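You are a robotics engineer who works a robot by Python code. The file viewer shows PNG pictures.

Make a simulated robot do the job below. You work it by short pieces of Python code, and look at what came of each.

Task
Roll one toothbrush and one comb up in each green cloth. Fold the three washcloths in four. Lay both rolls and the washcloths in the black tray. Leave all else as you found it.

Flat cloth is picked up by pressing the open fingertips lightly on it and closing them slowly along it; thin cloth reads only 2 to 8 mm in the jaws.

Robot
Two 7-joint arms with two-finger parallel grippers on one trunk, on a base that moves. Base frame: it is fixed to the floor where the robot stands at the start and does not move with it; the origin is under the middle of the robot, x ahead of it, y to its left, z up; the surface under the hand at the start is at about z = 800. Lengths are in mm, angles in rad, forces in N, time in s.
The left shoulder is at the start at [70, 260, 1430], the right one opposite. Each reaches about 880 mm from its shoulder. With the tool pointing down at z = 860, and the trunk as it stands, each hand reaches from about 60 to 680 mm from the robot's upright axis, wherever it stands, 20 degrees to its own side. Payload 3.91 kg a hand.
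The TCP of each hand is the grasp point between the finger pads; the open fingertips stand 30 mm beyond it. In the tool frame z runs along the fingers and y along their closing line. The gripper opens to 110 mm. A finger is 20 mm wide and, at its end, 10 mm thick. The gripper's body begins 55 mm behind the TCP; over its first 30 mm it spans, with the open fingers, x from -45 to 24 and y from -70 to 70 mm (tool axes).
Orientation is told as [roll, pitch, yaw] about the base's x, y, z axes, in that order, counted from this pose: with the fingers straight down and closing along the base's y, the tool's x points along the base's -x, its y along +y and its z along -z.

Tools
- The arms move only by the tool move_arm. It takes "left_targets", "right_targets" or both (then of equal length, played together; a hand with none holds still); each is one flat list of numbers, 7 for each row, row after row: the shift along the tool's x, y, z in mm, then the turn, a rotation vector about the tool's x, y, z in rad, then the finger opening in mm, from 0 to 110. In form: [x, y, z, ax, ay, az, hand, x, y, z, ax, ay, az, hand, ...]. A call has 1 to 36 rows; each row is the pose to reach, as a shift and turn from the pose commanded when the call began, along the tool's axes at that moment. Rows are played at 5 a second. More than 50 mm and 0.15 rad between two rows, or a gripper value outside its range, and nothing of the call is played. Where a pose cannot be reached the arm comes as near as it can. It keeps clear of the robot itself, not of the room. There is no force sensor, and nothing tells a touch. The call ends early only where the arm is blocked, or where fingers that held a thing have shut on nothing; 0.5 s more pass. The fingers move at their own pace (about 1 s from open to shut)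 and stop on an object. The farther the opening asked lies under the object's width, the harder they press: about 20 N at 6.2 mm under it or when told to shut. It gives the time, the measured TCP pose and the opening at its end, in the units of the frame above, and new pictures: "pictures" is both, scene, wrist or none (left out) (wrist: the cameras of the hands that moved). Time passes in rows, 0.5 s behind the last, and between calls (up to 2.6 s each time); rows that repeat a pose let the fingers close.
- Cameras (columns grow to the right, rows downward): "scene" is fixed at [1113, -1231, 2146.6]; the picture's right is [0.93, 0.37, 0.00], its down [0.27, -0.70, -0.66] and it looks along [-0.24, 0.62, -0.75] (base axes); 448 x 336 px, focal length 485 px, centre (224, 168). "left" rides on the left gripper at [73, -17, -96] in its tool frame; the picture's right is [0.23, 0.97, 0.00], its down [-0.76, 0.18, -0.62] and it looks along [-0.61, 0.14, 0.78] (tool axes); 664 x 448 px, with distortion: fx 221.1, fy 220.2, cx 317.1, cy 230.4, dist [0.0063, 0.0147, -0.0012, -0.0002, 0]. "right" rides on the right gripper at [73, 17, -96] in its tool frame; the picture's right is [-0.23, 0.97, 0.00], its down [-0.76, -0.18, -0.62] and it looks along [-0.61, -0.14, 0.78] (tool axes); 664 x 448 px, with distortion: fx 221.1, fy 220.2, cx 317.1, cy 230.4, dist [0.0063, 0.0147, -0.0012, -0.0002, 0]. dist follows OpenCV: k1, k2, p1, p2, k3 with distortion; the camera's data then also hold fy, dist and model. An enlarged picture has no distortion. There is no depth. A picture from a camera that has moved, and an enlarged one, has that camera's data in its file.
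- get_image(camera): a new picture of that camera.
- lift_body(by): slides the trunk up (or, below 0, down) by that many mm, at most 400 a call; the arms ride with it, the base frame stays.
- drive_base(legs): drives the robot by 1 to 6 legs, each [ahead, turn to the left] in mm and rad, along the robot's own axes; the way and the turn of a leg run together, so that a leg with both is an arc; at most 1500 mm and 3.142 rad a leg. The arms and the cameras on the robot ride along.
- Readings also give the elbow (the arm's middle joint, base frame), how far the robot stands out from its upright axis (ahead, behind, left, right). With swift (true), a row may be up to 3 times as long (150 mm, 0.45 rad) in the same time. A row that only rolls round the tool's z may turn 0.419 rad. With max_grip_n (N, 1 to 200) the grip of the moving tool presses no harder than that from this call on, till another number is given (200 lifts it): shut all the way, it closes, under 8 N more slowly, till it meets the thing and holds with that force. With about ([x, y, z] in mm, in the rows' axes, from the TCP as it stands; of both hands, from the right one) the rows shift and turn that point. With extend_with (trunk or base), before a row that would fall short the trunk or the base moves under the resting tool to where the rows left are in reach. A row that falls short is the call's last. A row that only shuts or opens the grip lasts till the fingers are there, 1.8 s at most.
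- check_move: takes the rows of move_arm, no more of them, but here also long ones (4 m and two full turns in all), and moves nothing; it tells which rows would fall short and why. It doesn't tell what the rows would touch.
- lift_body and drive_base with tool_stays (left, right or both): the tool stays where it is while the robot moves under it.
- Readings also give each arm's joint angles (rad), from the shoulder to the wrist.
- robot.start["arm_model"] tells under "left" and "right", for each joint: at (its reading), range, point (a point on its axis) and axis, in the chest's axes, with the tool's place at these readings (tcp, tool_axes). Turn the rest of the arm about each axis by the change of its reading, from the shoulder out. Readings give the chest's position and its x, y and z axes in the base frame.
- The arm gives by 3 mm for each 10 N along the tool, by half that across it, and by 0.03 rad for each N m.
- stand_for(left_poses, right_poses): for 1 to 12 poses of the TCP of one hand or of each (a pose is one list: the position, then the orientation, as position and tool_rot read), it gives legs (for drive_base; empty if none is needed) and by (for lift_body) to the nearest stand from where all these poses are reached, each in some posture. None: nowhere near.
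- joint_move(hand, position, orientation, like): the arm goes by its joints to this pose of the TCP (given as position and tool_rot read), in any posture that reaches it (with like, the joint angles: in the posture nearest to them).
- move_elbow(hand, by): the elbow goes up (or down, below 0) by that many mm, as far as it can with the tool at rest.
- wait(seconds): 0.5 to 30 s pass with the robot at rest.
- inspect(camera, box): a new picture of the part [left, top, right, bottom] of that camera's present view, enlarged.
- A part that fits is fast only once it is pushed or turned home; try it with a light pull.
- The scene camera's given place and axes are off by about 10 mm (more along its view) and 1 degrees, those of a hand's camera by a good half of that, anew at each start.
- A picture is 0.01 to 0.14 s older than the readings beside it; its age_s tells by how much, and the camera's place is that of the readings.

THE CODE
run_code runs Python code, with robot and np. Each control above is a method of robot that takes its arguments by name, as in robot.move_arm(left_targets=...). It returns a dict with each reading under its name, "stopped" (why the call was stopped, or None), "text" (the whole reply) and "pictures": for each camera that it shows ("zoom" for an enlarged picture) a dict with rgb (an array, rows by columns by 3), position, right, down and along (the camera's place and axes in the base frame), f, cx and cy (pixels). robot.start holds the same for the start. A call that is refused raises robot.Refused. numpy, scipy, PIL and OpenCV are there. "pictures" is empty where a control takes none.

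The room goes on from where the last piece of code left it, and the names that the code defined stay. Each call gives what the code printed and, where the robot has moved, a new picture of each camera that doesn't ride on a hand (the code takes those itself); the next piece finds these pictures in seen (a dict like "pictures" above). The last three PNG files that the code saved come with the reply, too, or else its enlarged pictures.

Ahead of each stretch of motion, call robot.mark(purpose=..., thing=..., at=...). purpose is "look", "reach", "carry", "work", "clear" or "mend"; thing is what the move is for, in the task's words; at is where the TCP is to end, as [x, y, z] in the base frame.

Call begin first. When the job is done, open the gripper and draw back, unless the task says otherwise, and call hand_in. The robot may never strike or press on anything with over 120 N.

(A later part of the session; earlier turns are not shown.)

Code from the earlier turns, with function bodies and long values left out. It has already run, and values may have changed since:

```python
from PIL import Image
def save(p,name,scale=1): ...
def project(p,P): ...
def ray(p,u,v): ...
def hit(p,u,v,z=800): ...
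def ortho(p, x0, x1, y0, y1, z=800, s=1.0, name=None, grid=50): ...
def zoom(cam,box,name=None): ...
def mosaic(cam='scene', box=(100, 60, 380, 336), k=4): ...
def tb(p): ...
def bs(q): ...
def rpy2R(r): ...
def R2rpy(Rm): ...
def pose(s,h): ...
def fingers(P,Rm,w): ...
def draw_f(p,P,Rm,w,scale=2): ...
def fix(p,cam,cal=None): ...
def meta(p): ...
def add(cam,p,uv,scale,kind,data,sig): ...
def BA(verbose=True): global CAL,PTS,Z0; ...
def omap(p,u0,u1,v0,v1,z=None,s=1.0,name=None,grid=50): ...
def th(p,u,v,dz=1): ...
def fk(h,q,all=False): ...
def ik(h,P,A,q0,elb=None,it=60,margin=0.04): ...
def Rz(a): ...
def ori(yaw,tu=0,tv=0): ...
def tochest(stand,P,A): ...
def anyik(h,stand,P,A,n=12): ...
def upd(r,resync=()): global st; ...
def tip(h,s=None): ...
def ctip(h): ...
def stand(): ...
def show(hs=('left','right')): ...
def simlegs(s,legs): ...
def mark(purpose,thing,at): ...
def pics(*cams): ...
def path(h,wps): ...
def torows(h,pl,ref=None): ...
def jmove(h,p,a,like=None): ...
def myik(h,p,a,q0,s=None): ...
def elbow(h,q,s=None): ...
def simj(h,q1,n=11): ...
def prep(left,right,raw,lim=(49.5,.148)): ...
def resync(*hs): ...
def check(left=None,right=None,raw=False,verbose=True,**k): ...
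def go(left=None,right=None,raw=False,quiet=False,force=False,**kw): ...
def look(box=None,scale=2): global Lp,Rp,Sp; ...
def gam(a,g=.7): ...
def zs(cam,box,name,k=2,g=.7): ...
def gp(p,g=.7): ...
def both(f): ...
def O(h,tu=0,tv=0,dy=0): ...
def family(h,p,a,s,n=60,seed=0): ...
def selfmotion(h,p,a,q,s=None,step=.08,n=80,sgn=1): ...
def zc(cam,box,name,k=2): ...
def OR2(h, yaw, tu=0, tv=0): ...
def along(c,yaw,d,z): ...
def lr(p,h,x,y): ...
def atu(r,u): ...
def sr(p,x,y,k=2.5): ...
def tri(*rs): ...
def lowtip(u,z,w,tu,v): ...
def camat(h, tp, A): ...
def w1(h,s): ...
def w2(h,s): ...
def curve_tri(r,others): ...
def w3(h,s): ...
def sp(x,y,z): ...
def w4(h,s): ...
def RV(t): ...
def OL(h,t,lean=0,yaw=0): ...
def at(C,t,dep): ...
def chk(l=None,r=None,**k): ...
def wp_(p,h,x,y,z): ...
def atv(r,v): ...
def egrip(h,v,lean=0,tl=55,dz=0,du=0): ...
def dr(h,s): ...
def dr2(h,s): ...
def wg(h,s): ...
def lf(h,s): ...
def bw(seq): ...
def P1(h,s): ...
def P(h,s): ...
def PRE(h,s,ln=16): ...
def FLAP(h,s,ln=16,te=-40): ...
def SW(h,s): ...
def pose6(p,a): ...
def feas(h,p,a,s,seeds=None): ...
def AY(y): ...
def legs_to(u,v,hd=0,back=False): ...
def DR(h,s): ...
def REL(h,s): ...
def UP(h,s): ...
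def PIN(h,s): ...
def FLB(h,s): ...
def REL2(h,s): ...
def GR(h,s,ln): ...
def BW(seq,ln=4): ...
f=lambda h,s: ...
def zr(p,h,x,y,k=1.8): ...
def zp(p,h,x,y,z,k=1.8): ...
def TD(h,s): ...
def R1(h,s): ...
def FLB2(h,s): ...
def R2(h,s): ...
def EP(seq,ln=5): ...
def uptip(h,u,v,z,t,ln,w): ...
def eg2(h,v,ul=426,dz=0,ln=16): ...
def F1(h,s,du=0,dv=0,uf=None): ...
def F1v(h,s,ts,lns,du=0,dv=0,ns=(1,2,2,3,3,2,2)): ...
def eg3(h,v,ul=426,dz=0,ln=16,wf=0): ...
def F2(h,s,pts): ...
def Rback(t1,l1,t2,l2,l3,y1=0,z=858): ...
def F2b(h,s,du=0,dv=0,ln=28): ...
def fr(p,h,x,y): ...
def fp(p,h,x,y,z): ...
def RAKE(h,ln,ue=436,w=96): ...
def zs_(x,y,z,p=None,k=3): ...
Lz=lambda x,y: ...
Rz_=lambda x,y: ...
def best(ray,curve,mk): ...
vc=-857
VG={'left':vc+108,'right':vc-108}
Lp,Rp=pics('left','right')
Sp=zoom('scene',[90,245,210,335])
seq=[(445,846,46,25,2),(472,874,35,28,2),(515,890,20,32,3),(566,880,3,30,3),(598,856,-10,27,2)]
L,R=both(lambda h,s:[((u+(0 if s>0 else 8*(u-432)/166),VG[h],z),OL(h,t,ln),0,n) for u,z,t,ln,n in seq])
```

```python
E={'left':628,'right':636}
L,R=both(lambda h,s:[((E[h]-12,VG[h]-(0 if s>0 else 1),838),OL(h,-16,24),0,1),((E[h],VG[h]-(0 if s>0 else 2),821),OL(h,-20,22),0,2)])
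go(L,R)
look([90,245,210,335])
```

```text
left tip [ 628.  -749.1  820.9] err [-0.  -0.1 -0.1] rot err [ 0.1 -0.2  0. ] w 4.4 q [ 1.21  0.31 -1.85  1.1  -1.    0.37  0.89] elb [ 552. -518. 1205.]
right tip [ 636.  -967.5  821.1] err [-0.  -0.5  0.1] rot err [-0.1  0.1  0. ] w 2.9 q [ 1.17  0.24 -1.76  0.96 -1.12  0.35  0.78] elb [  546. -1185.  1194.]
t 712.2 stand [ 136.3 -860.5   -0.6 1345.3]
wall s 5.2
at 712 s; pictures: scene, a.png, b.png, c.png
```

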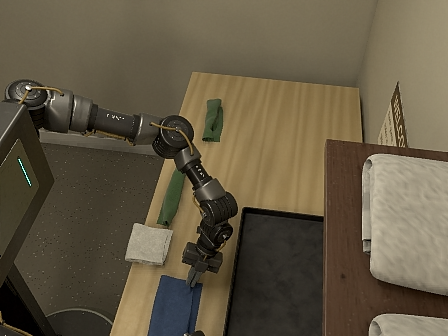

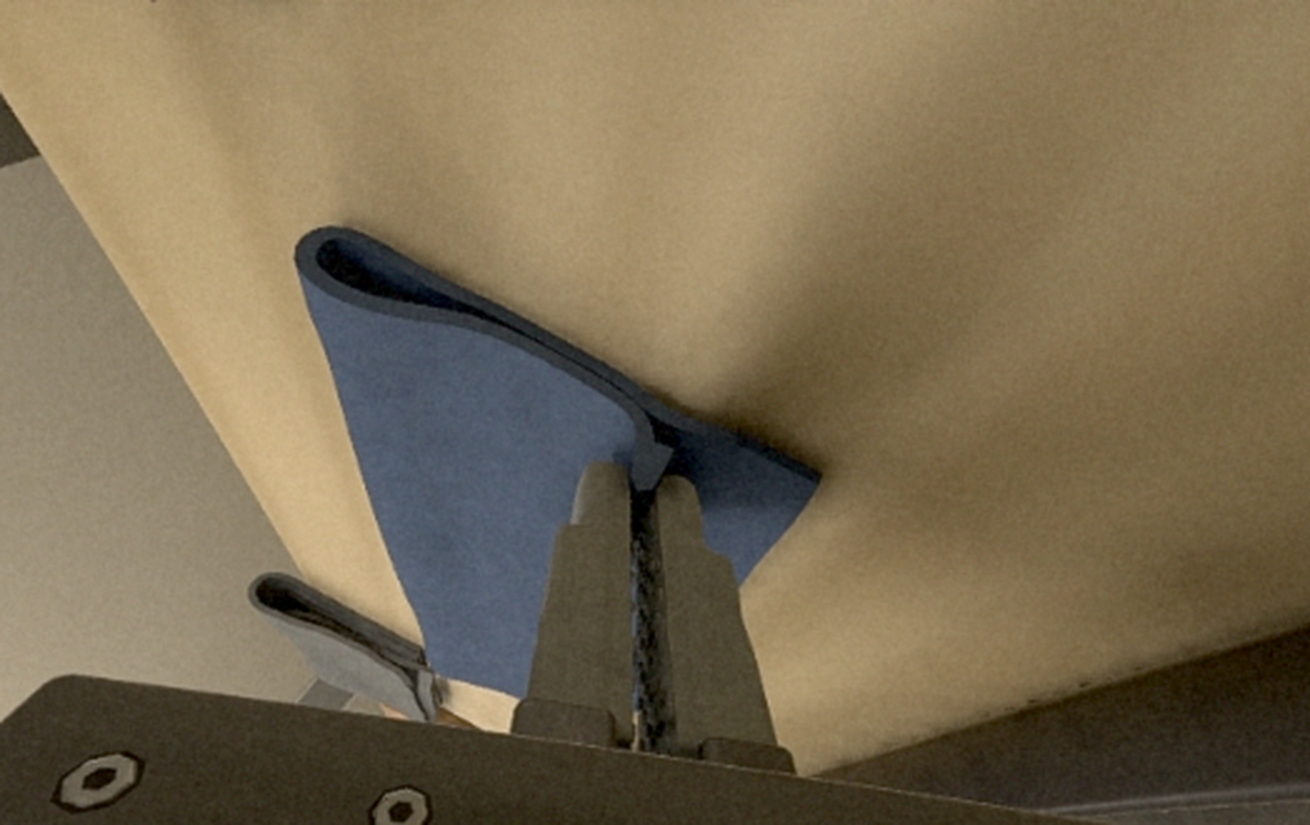

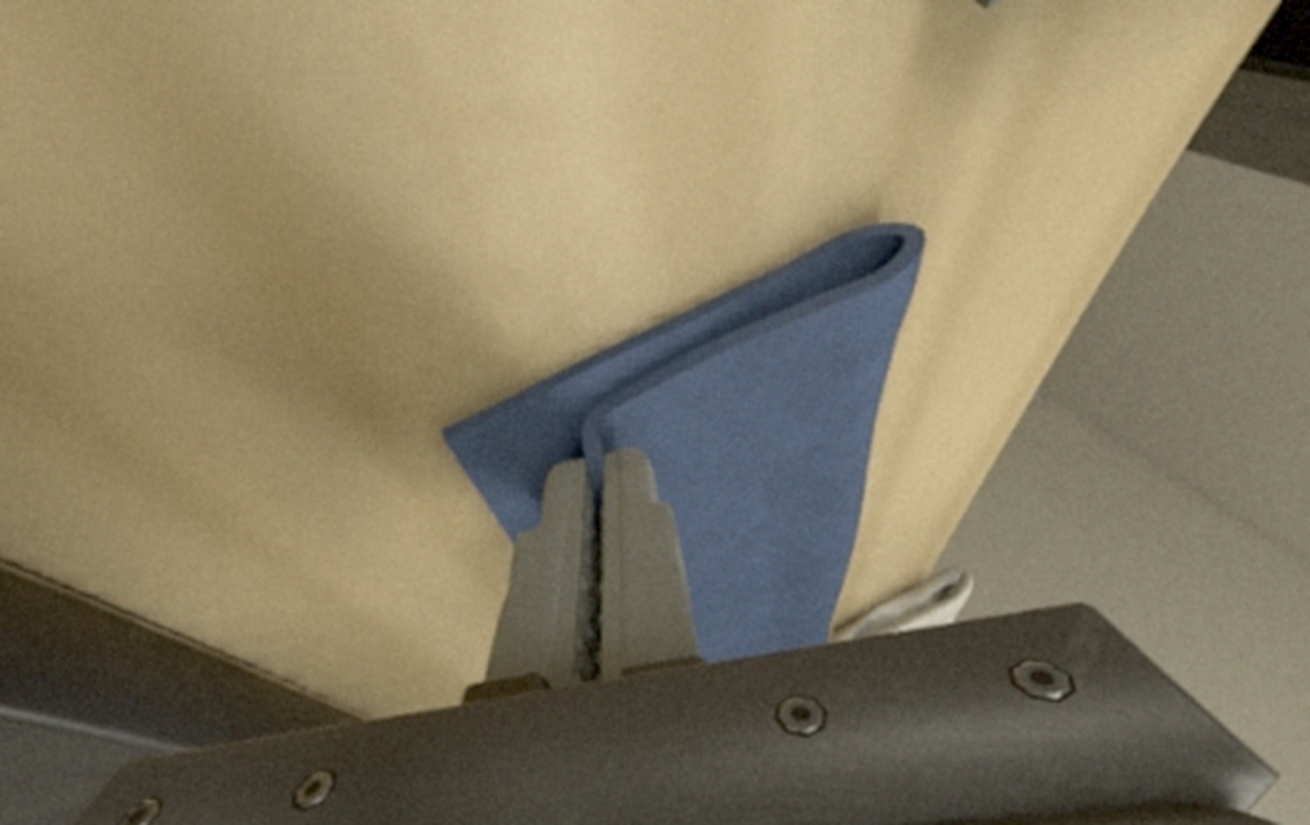

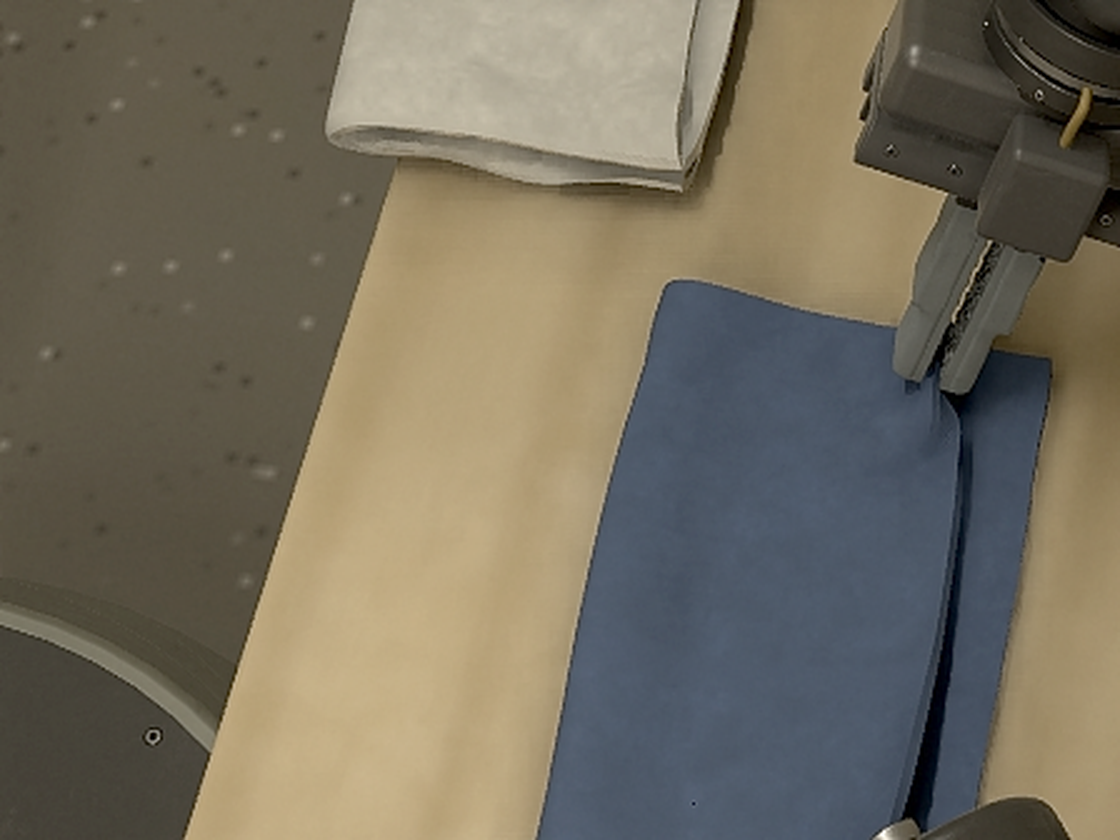

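```python
print('scene fold',sp(665,287,813),sp(538,835,813),'edge mid',sp(945,680,815),sp(1003,680,803.5))
print(tri(lr(Lp,'left',295,258),sr(Sp,665,287)))
print('R fold',wp_(Rp,'right',924,238,813),wp_(Rp,'right',924,238,817),'R far',wp_(Rp,'right',445,435,803.5),'L far',wp_(Lp,'left',821,482,803.5))
print(tri(lr(Lp,'left',428,650),lr(Rp,'right',924,238)))
```

```text
scene fold [ 535.5 -730.6  813. ] [ 539.9 -918.1  813. ] edge mid [ 652.9 -852.3  815. ] [ 669.4 -844.5  803.5]
(array([ 535.4, -731.5,  815.8]), [0.9, 0.9])
R fold [ 539.4 -984.9  813. ] [ 543.9 -988.5  817. ] R far [ 663.9 -990.3  803.5] L far [ 663.6 -731.1  803.5]
(array([ 538.5, -983.7,  811.2]), [0.8, 0.8])
at 712 s; pictures: none, as the robot has not moved
```

```python
mark('clear','blue washcloth',(655,vc,860))
L,R=both(lambda h,s:[((E[h]+2,VG[h]-(0 if s>0 else 2),825),OL(h,-20,22),24,3),((E[h]+16,VG[h],846),OL(h,-16,22),30,2),((E[h]+14,VG[h],872),OL(h,-8,22),36,2)])
go(L,R)
look([90,245,210,335])
```

```text
left tip [ 642.7 -749.3  872.3] err [ 0.7 -0.3  0.3] rot err [-0.1 -0.   0. ] w 36.1 q [ 1.29  0.45 -1.8   1.46 -0.93  0.11  1.02] elb [ 547. -467. 1240.]
right tip [ 650.5 -965.2  871.6] err [ 0.5 -0.2 -0.4] rot err [ 0.   0.1 -0. ] w 35.9 q [ 1.23  0.4  -1.68  1.36 -1.04  0.09  0.94] elb [  541. -1243.  1223.]
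t 714.7 stand [ 137.  -860.6   -0.6 1345.2]
wall s 5.4
at 715 s; pictures: scene, a.png, b.png, c.png
```

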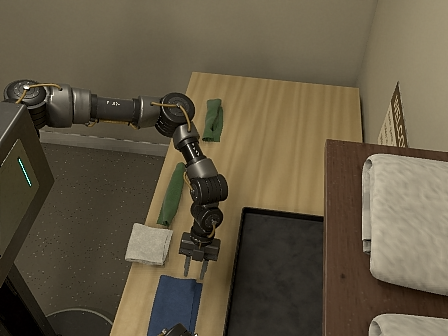

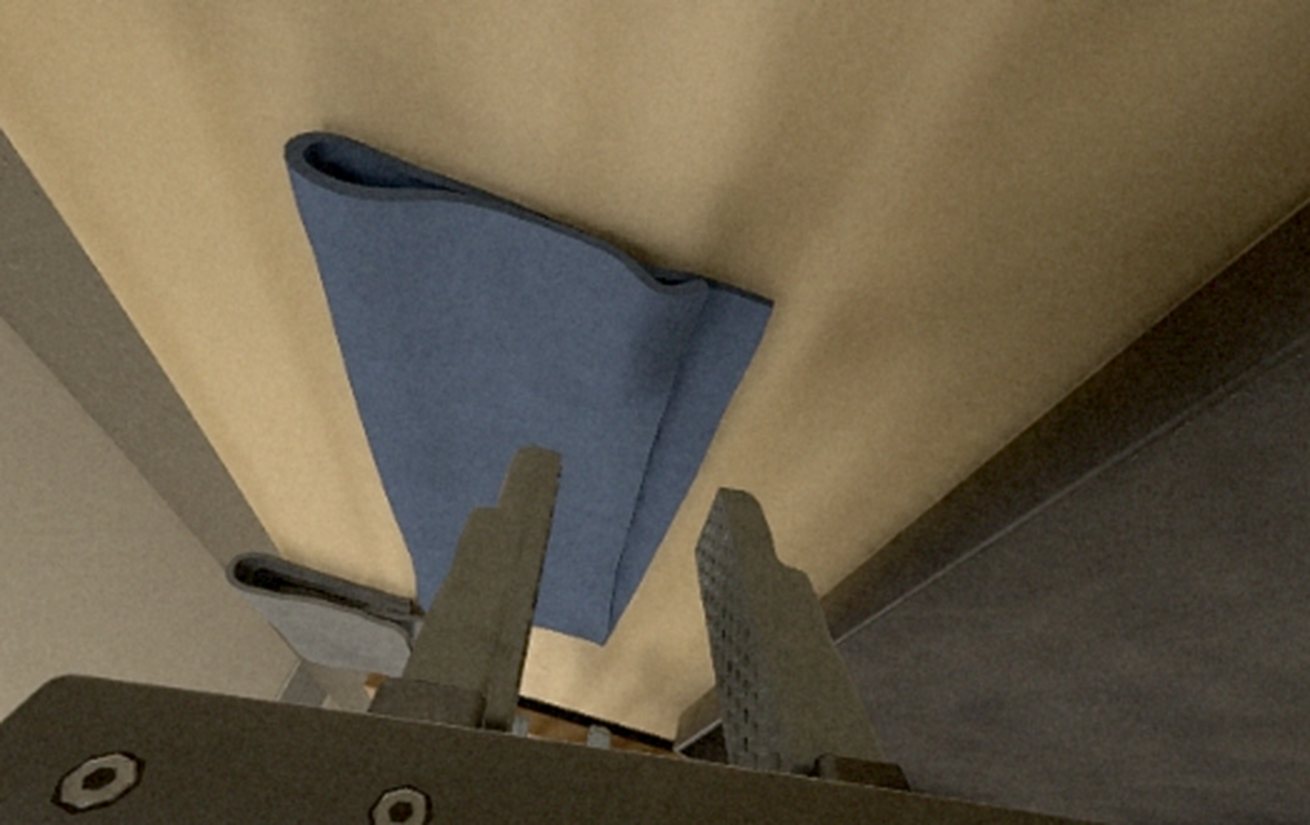

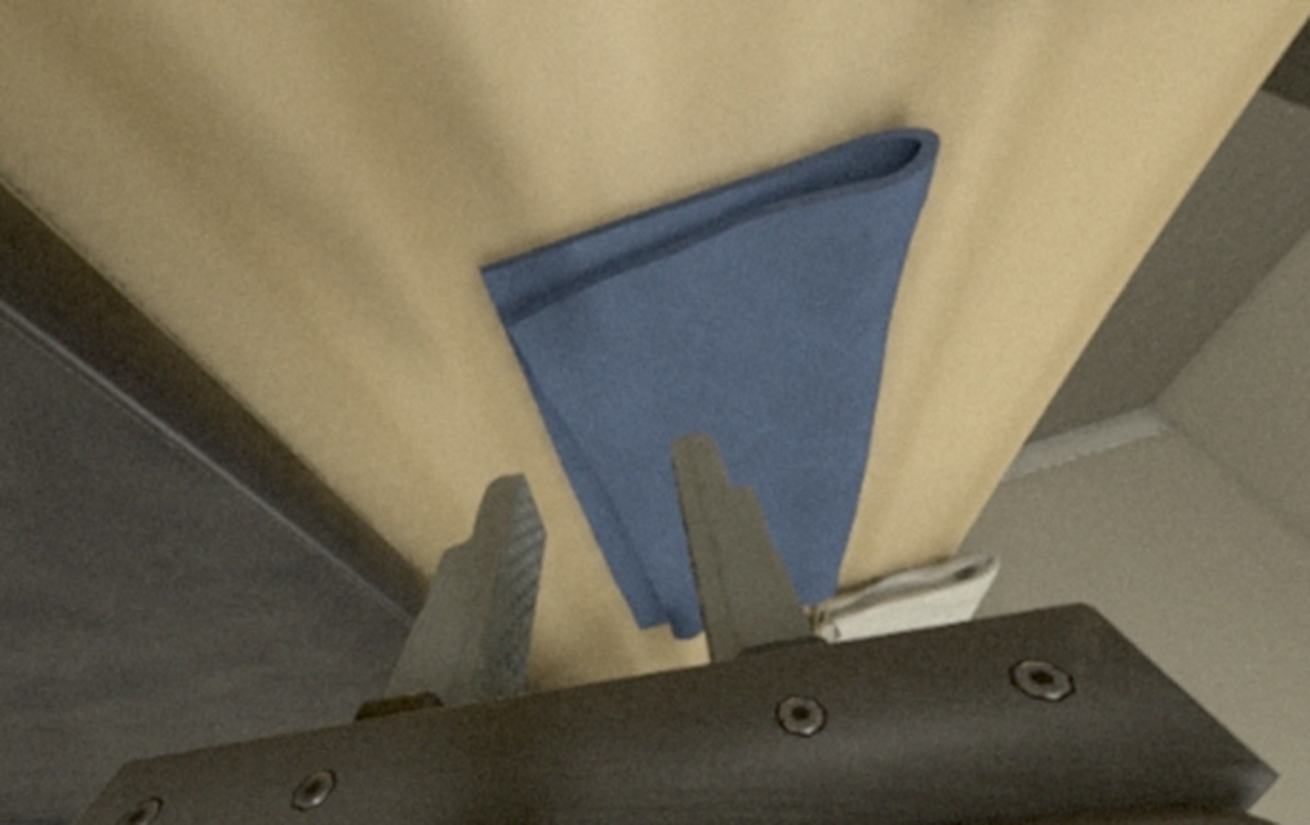

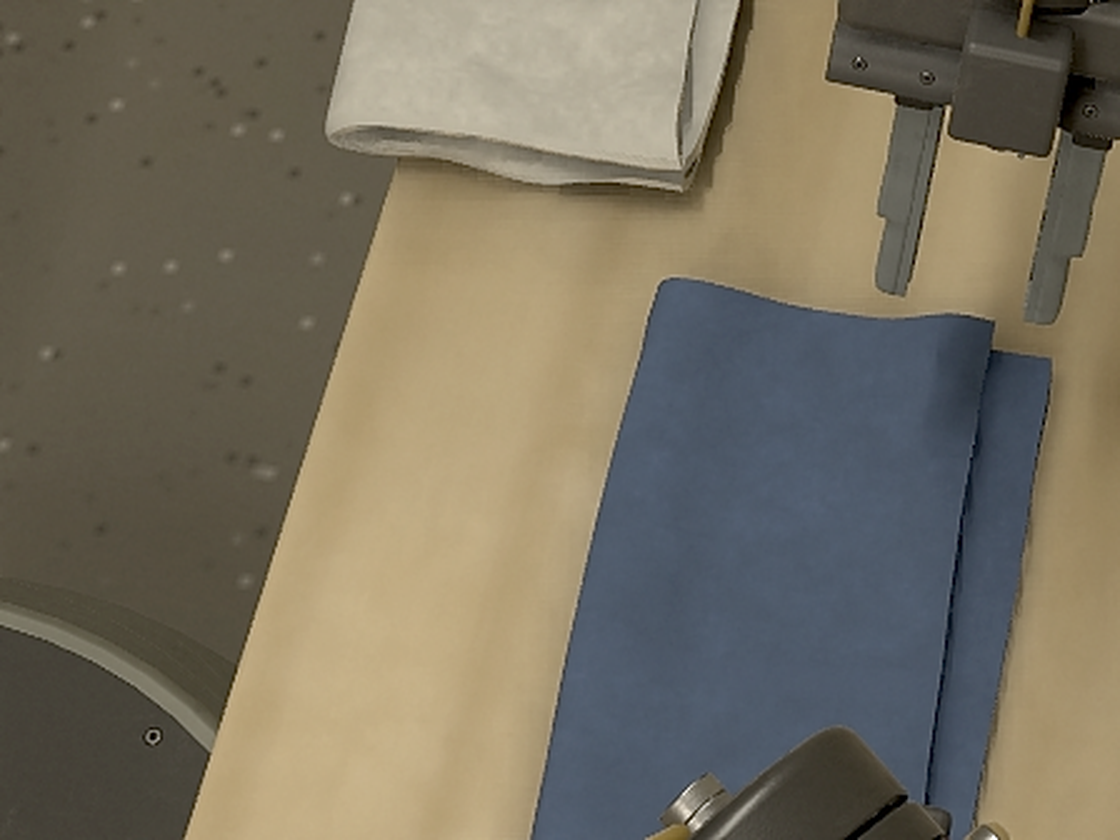

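```python
zl=zs('left',[290,80,400,150],'a.png',k=2)
print('L top corner',tri(lr(Lp,'left',708,287),sr(Sp,993,323)),'low',sp(1050,360,803.5))
for y,x1,x2 in ((500,965,1030),(650,947,1008),(790,930,983)): print(sp(x1,y,808),sp(x2,y,803.5))
print('R top',wp_(Rp,'right',505,327,808),'R low',wp_(Rp,'right',481,270,803.5),'Rfold',wp_(Rp,'right',940,142,812))
print('scene fold',sp(660,287,813),sp(532,835,813))
```

```text
L top corner (array([ 644.7, -727. ,  811.7]), [0.3, 0.3]) low [ 664.9 -733.1  803.5]
[ 647.  -788.5  808. ] [ 667.1 -783.2  803.5]
[ 650.8 -839.4  808. ] [ 669.2 -834.5  803.5]
[ 654.1 -884.8  808. ] [ 669.7 -880.5  803.5]
R top [ 664.5 -975.4  808. ] R low [ 664.7 -990.8  803.5] Rfold [ 538.  -984.6  812. ]
scene fold [ 533.9 -730.8  813. ] [ 538.1 -918.4  813. ]
at 715 s; pictures: a.png
```

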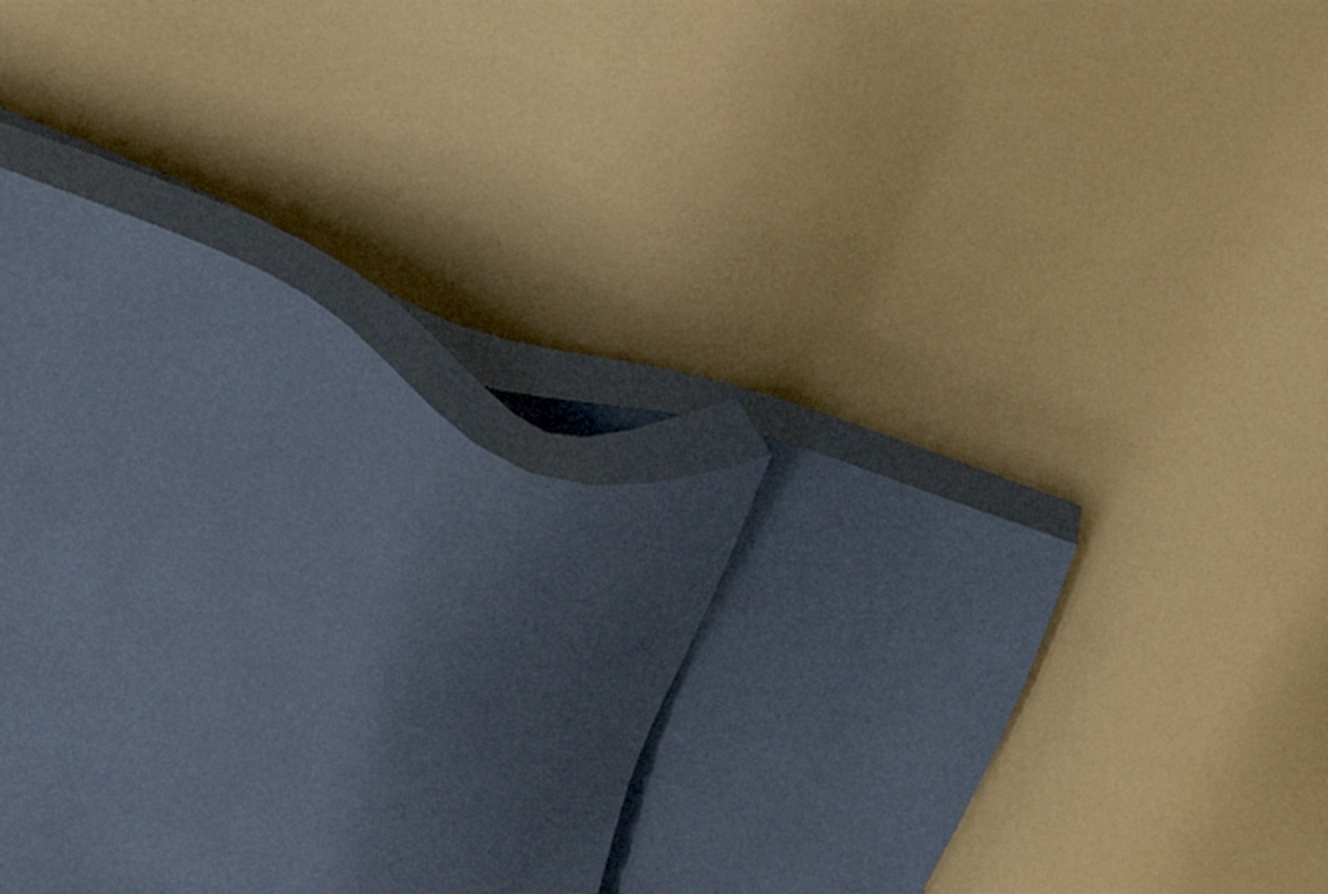

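```python
def onv(r,v): o,d=r; return (o+d*(v-o[1])/d[1]).round(1)
for p in ((100,203),(260,272),(350,330),(470,440),(600,483),(700,473),(770,457),(738,402),(580,435),(487,388)): print(p,onv(zr(zl,'left',*p,2),-728))
for p in ((1078,543),(1080,508),(805,450),(680,412),(500,390),(500,340)): print('low',p,onv(zr(zl,'left',*p,2),-731.5))
```

```text
(100, 203) [ 605.9 -728.   809.6]
(260, 272) [ 615.4 -728.   810.7]
(350, 330) [ 621.1 -728.   813.1]
(470, 440) [ 629.2 -728.   818.9]
(600, 483) [ 636.5 -728.   818.7]
(700, 473) [ 641.6 -728.   814.8]
(770, 457) [ 645.1 -728.   811.2]
(738, 402) [ 642.6 -728.   807.2]
(580, 435) [ 634.7 -728.   815.2]
(487, 388) [ 629.2 -728.   813.9]
low (1078, 543) [ 664.2 -731.5  803.1]
low (1080, 508) [ 664.  -731.5  799.6]
low (805, 450) [ 647.3 -731.5  803.4]
low (680, 412) [ 639.8 -731.5  804. ]
low (500, 390) [ 629.6 -731.5  807.9]
low (500, 340) [ 628.6 -731.5  803.2]
at 715 s; pictures: none, as the robot has not moved
```

```python
mark('mend','blue washcloth',(632,-738,810))
L=[((633,-739,830),OL('left',-5,10),36,3),((632,-738,810.5),OL('left',-4,6),36,2),((632,-738,810),OL('left',-4,6),22,2),((632,-738,810),OL('left',-4,6),0,3),((632,-738,810),OL('left',-4,6),0,1),((638,-740,822),OL('left',-8,10),0,2)]
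print(chk(L,None))
go(L,None,max_grip_n=10)
look([90,245,210,335])
```

```text
(True, '13 rows: every row is in reach')
left tip [ 637.8 -740.5  822.2] err [-0.2 -0.5  0.2] rot err [-0.3  0.1  0.1] w 4.7 q [ 1.25  0.3  -1.88  1.3  -1.02  0.03  1.02] elb [ 557. -519. 1221.]
t 719.4 stand [ 135.8 -860.7   -0.6 1345.2]
wall s 9.6
at 719 s; pictures: scene, a.png, b.png, c.png
```

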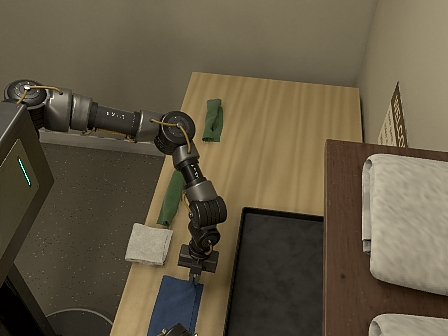

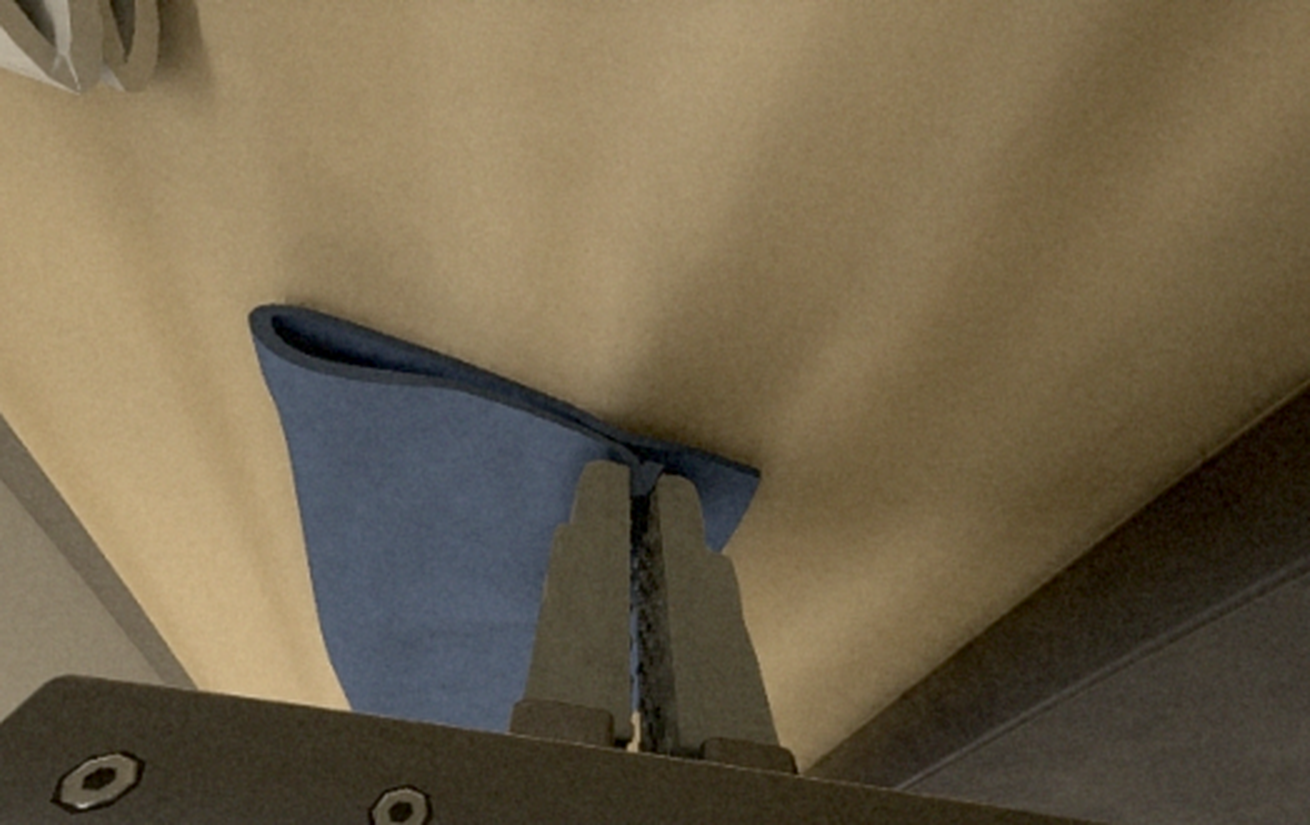

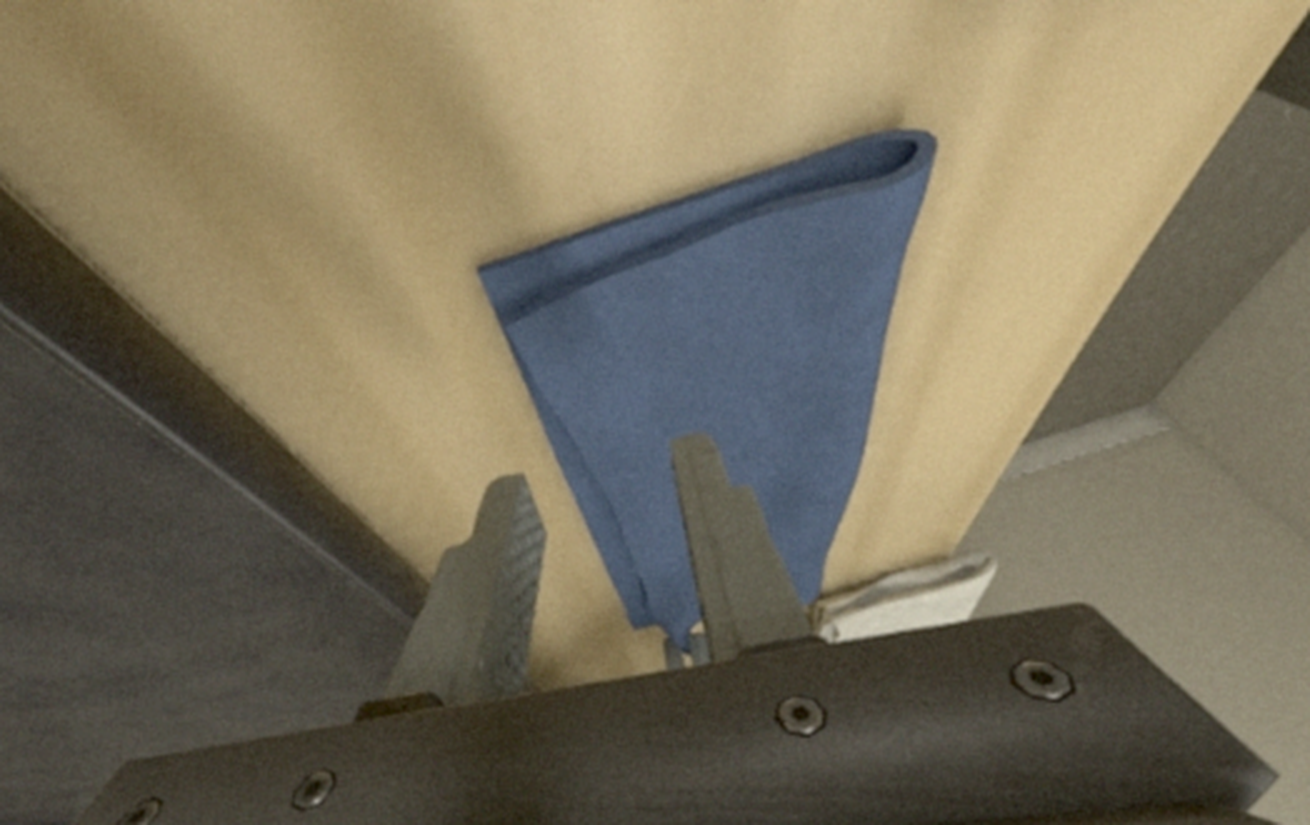

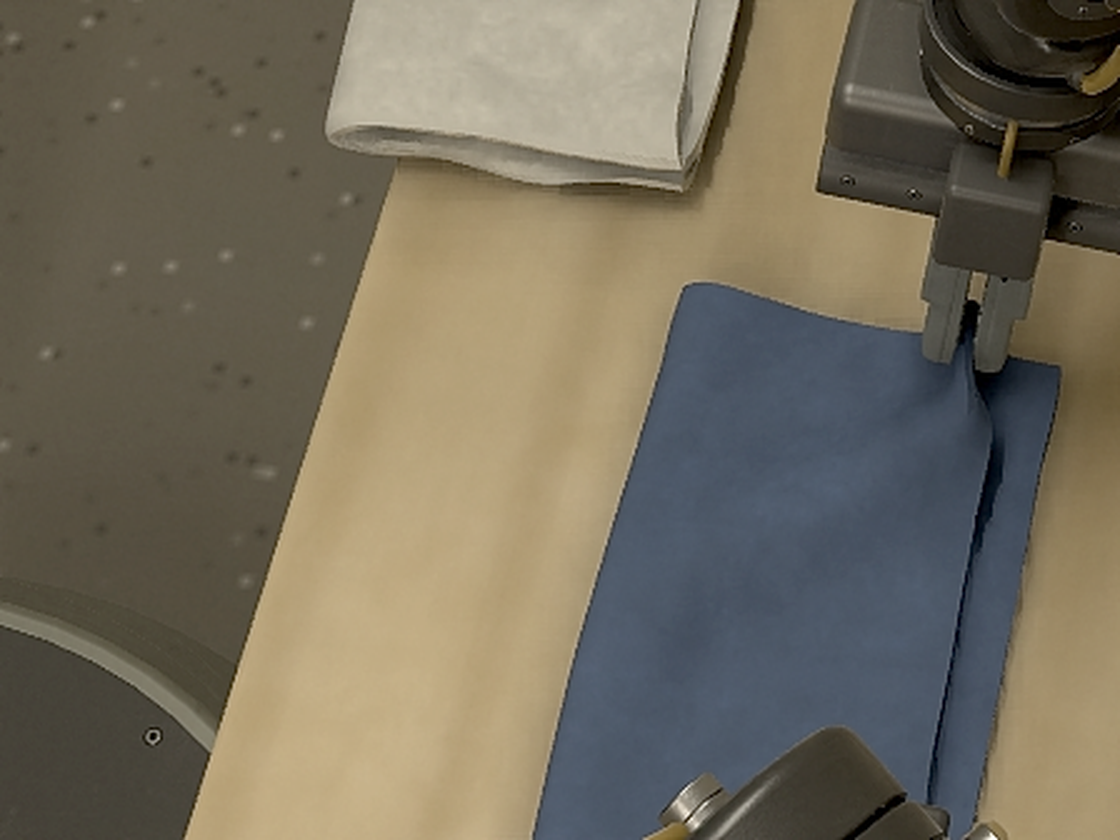

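```python
L=[((634,-741,852),OL('left',-8,14),0,3),((646,-744,842),OL('left',-14,16),0,2),((651,-745,828),OL('left',-18,18),0,2)]
go(L,None)
look([90,245,210,335])
print('L far',wp_(Lp,'left',760,477,803.5))
```

```text
left tip [ 650.8 -744.5  828.3] err [-0.2  0.5  0.3] rot err [0.1 0.1 0.2] w 4.7 q [ 1.24  0.25 -1.87  1.02 -1.06  0.36  0.86] elb [ 560. -539. 1216.]
t 721.2 stand [ 136.1 -860.4   -0.6 1345.2]
wall s 5.7
L far [ 675.4 -740.2  803.5]
at 721 s; pictures: scene, a.png, b.png, c.png
```

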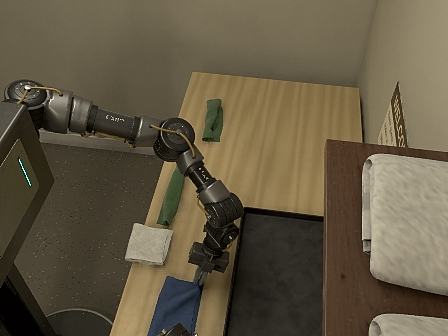

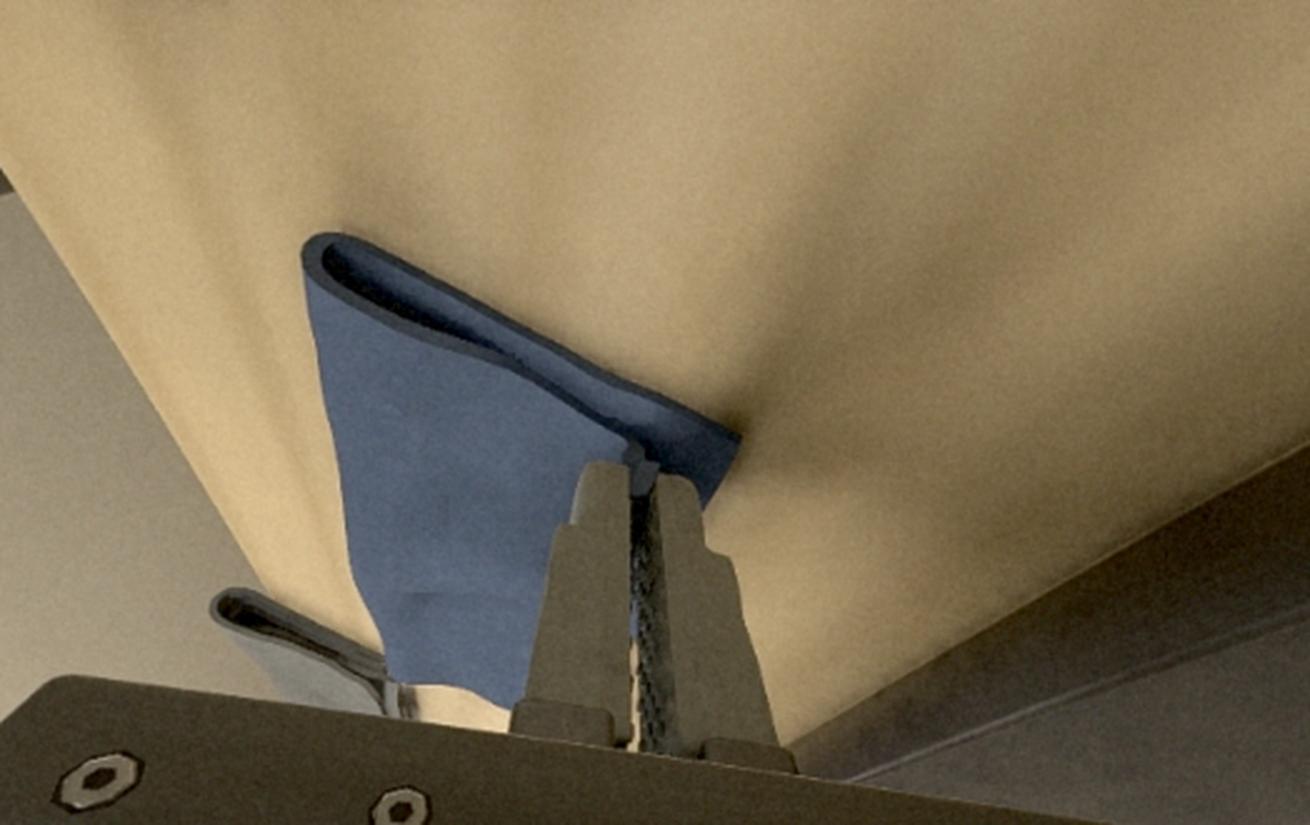

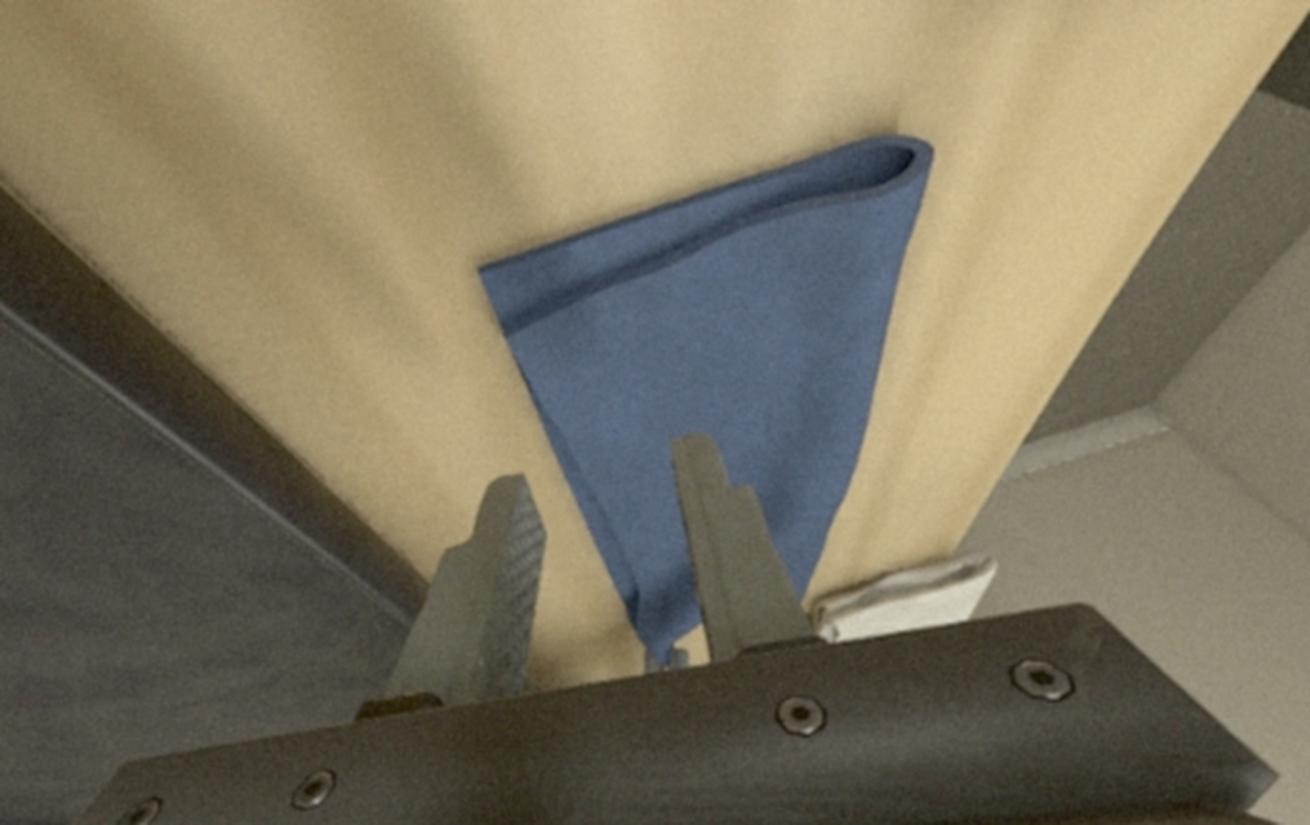

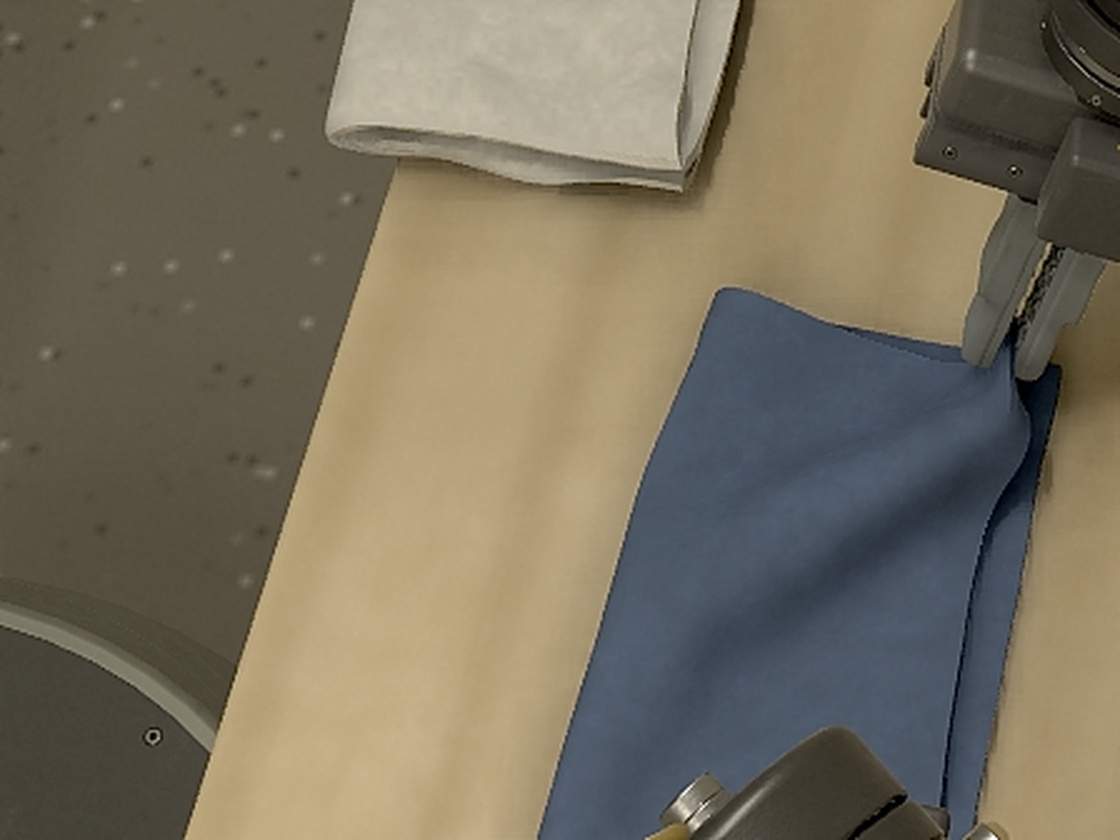

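```python
mark('clear','blue washcloth',(640,-745,872))
L=[((646,-741,826),OL('left',-18,18),0,1),((647,-741,828),OL('left',-18,18),26,3),((654,-741,848),OL('left',-14,20),32,2),((640,-745,872),OL('left',-4,24),36,2)]
go(L,None)
look([90,245,210,335])
```

```text
left tip [ 639.8 -745.5  872.4] err [-0.2 -0.5  0.4] rot err [ 0.1 -0.2 -0.2] w 35.9 q [ 1.25  0.51 -1.77  1.54 -0.89  0.02  0.99] elb [ 536. -446. 1233.]
t 728.4 stand [ 136.  -860.7   -0.6 1345.8]
wall s 15.5
at 728 s; pictures: scene, a.png, b.png, c.png
```

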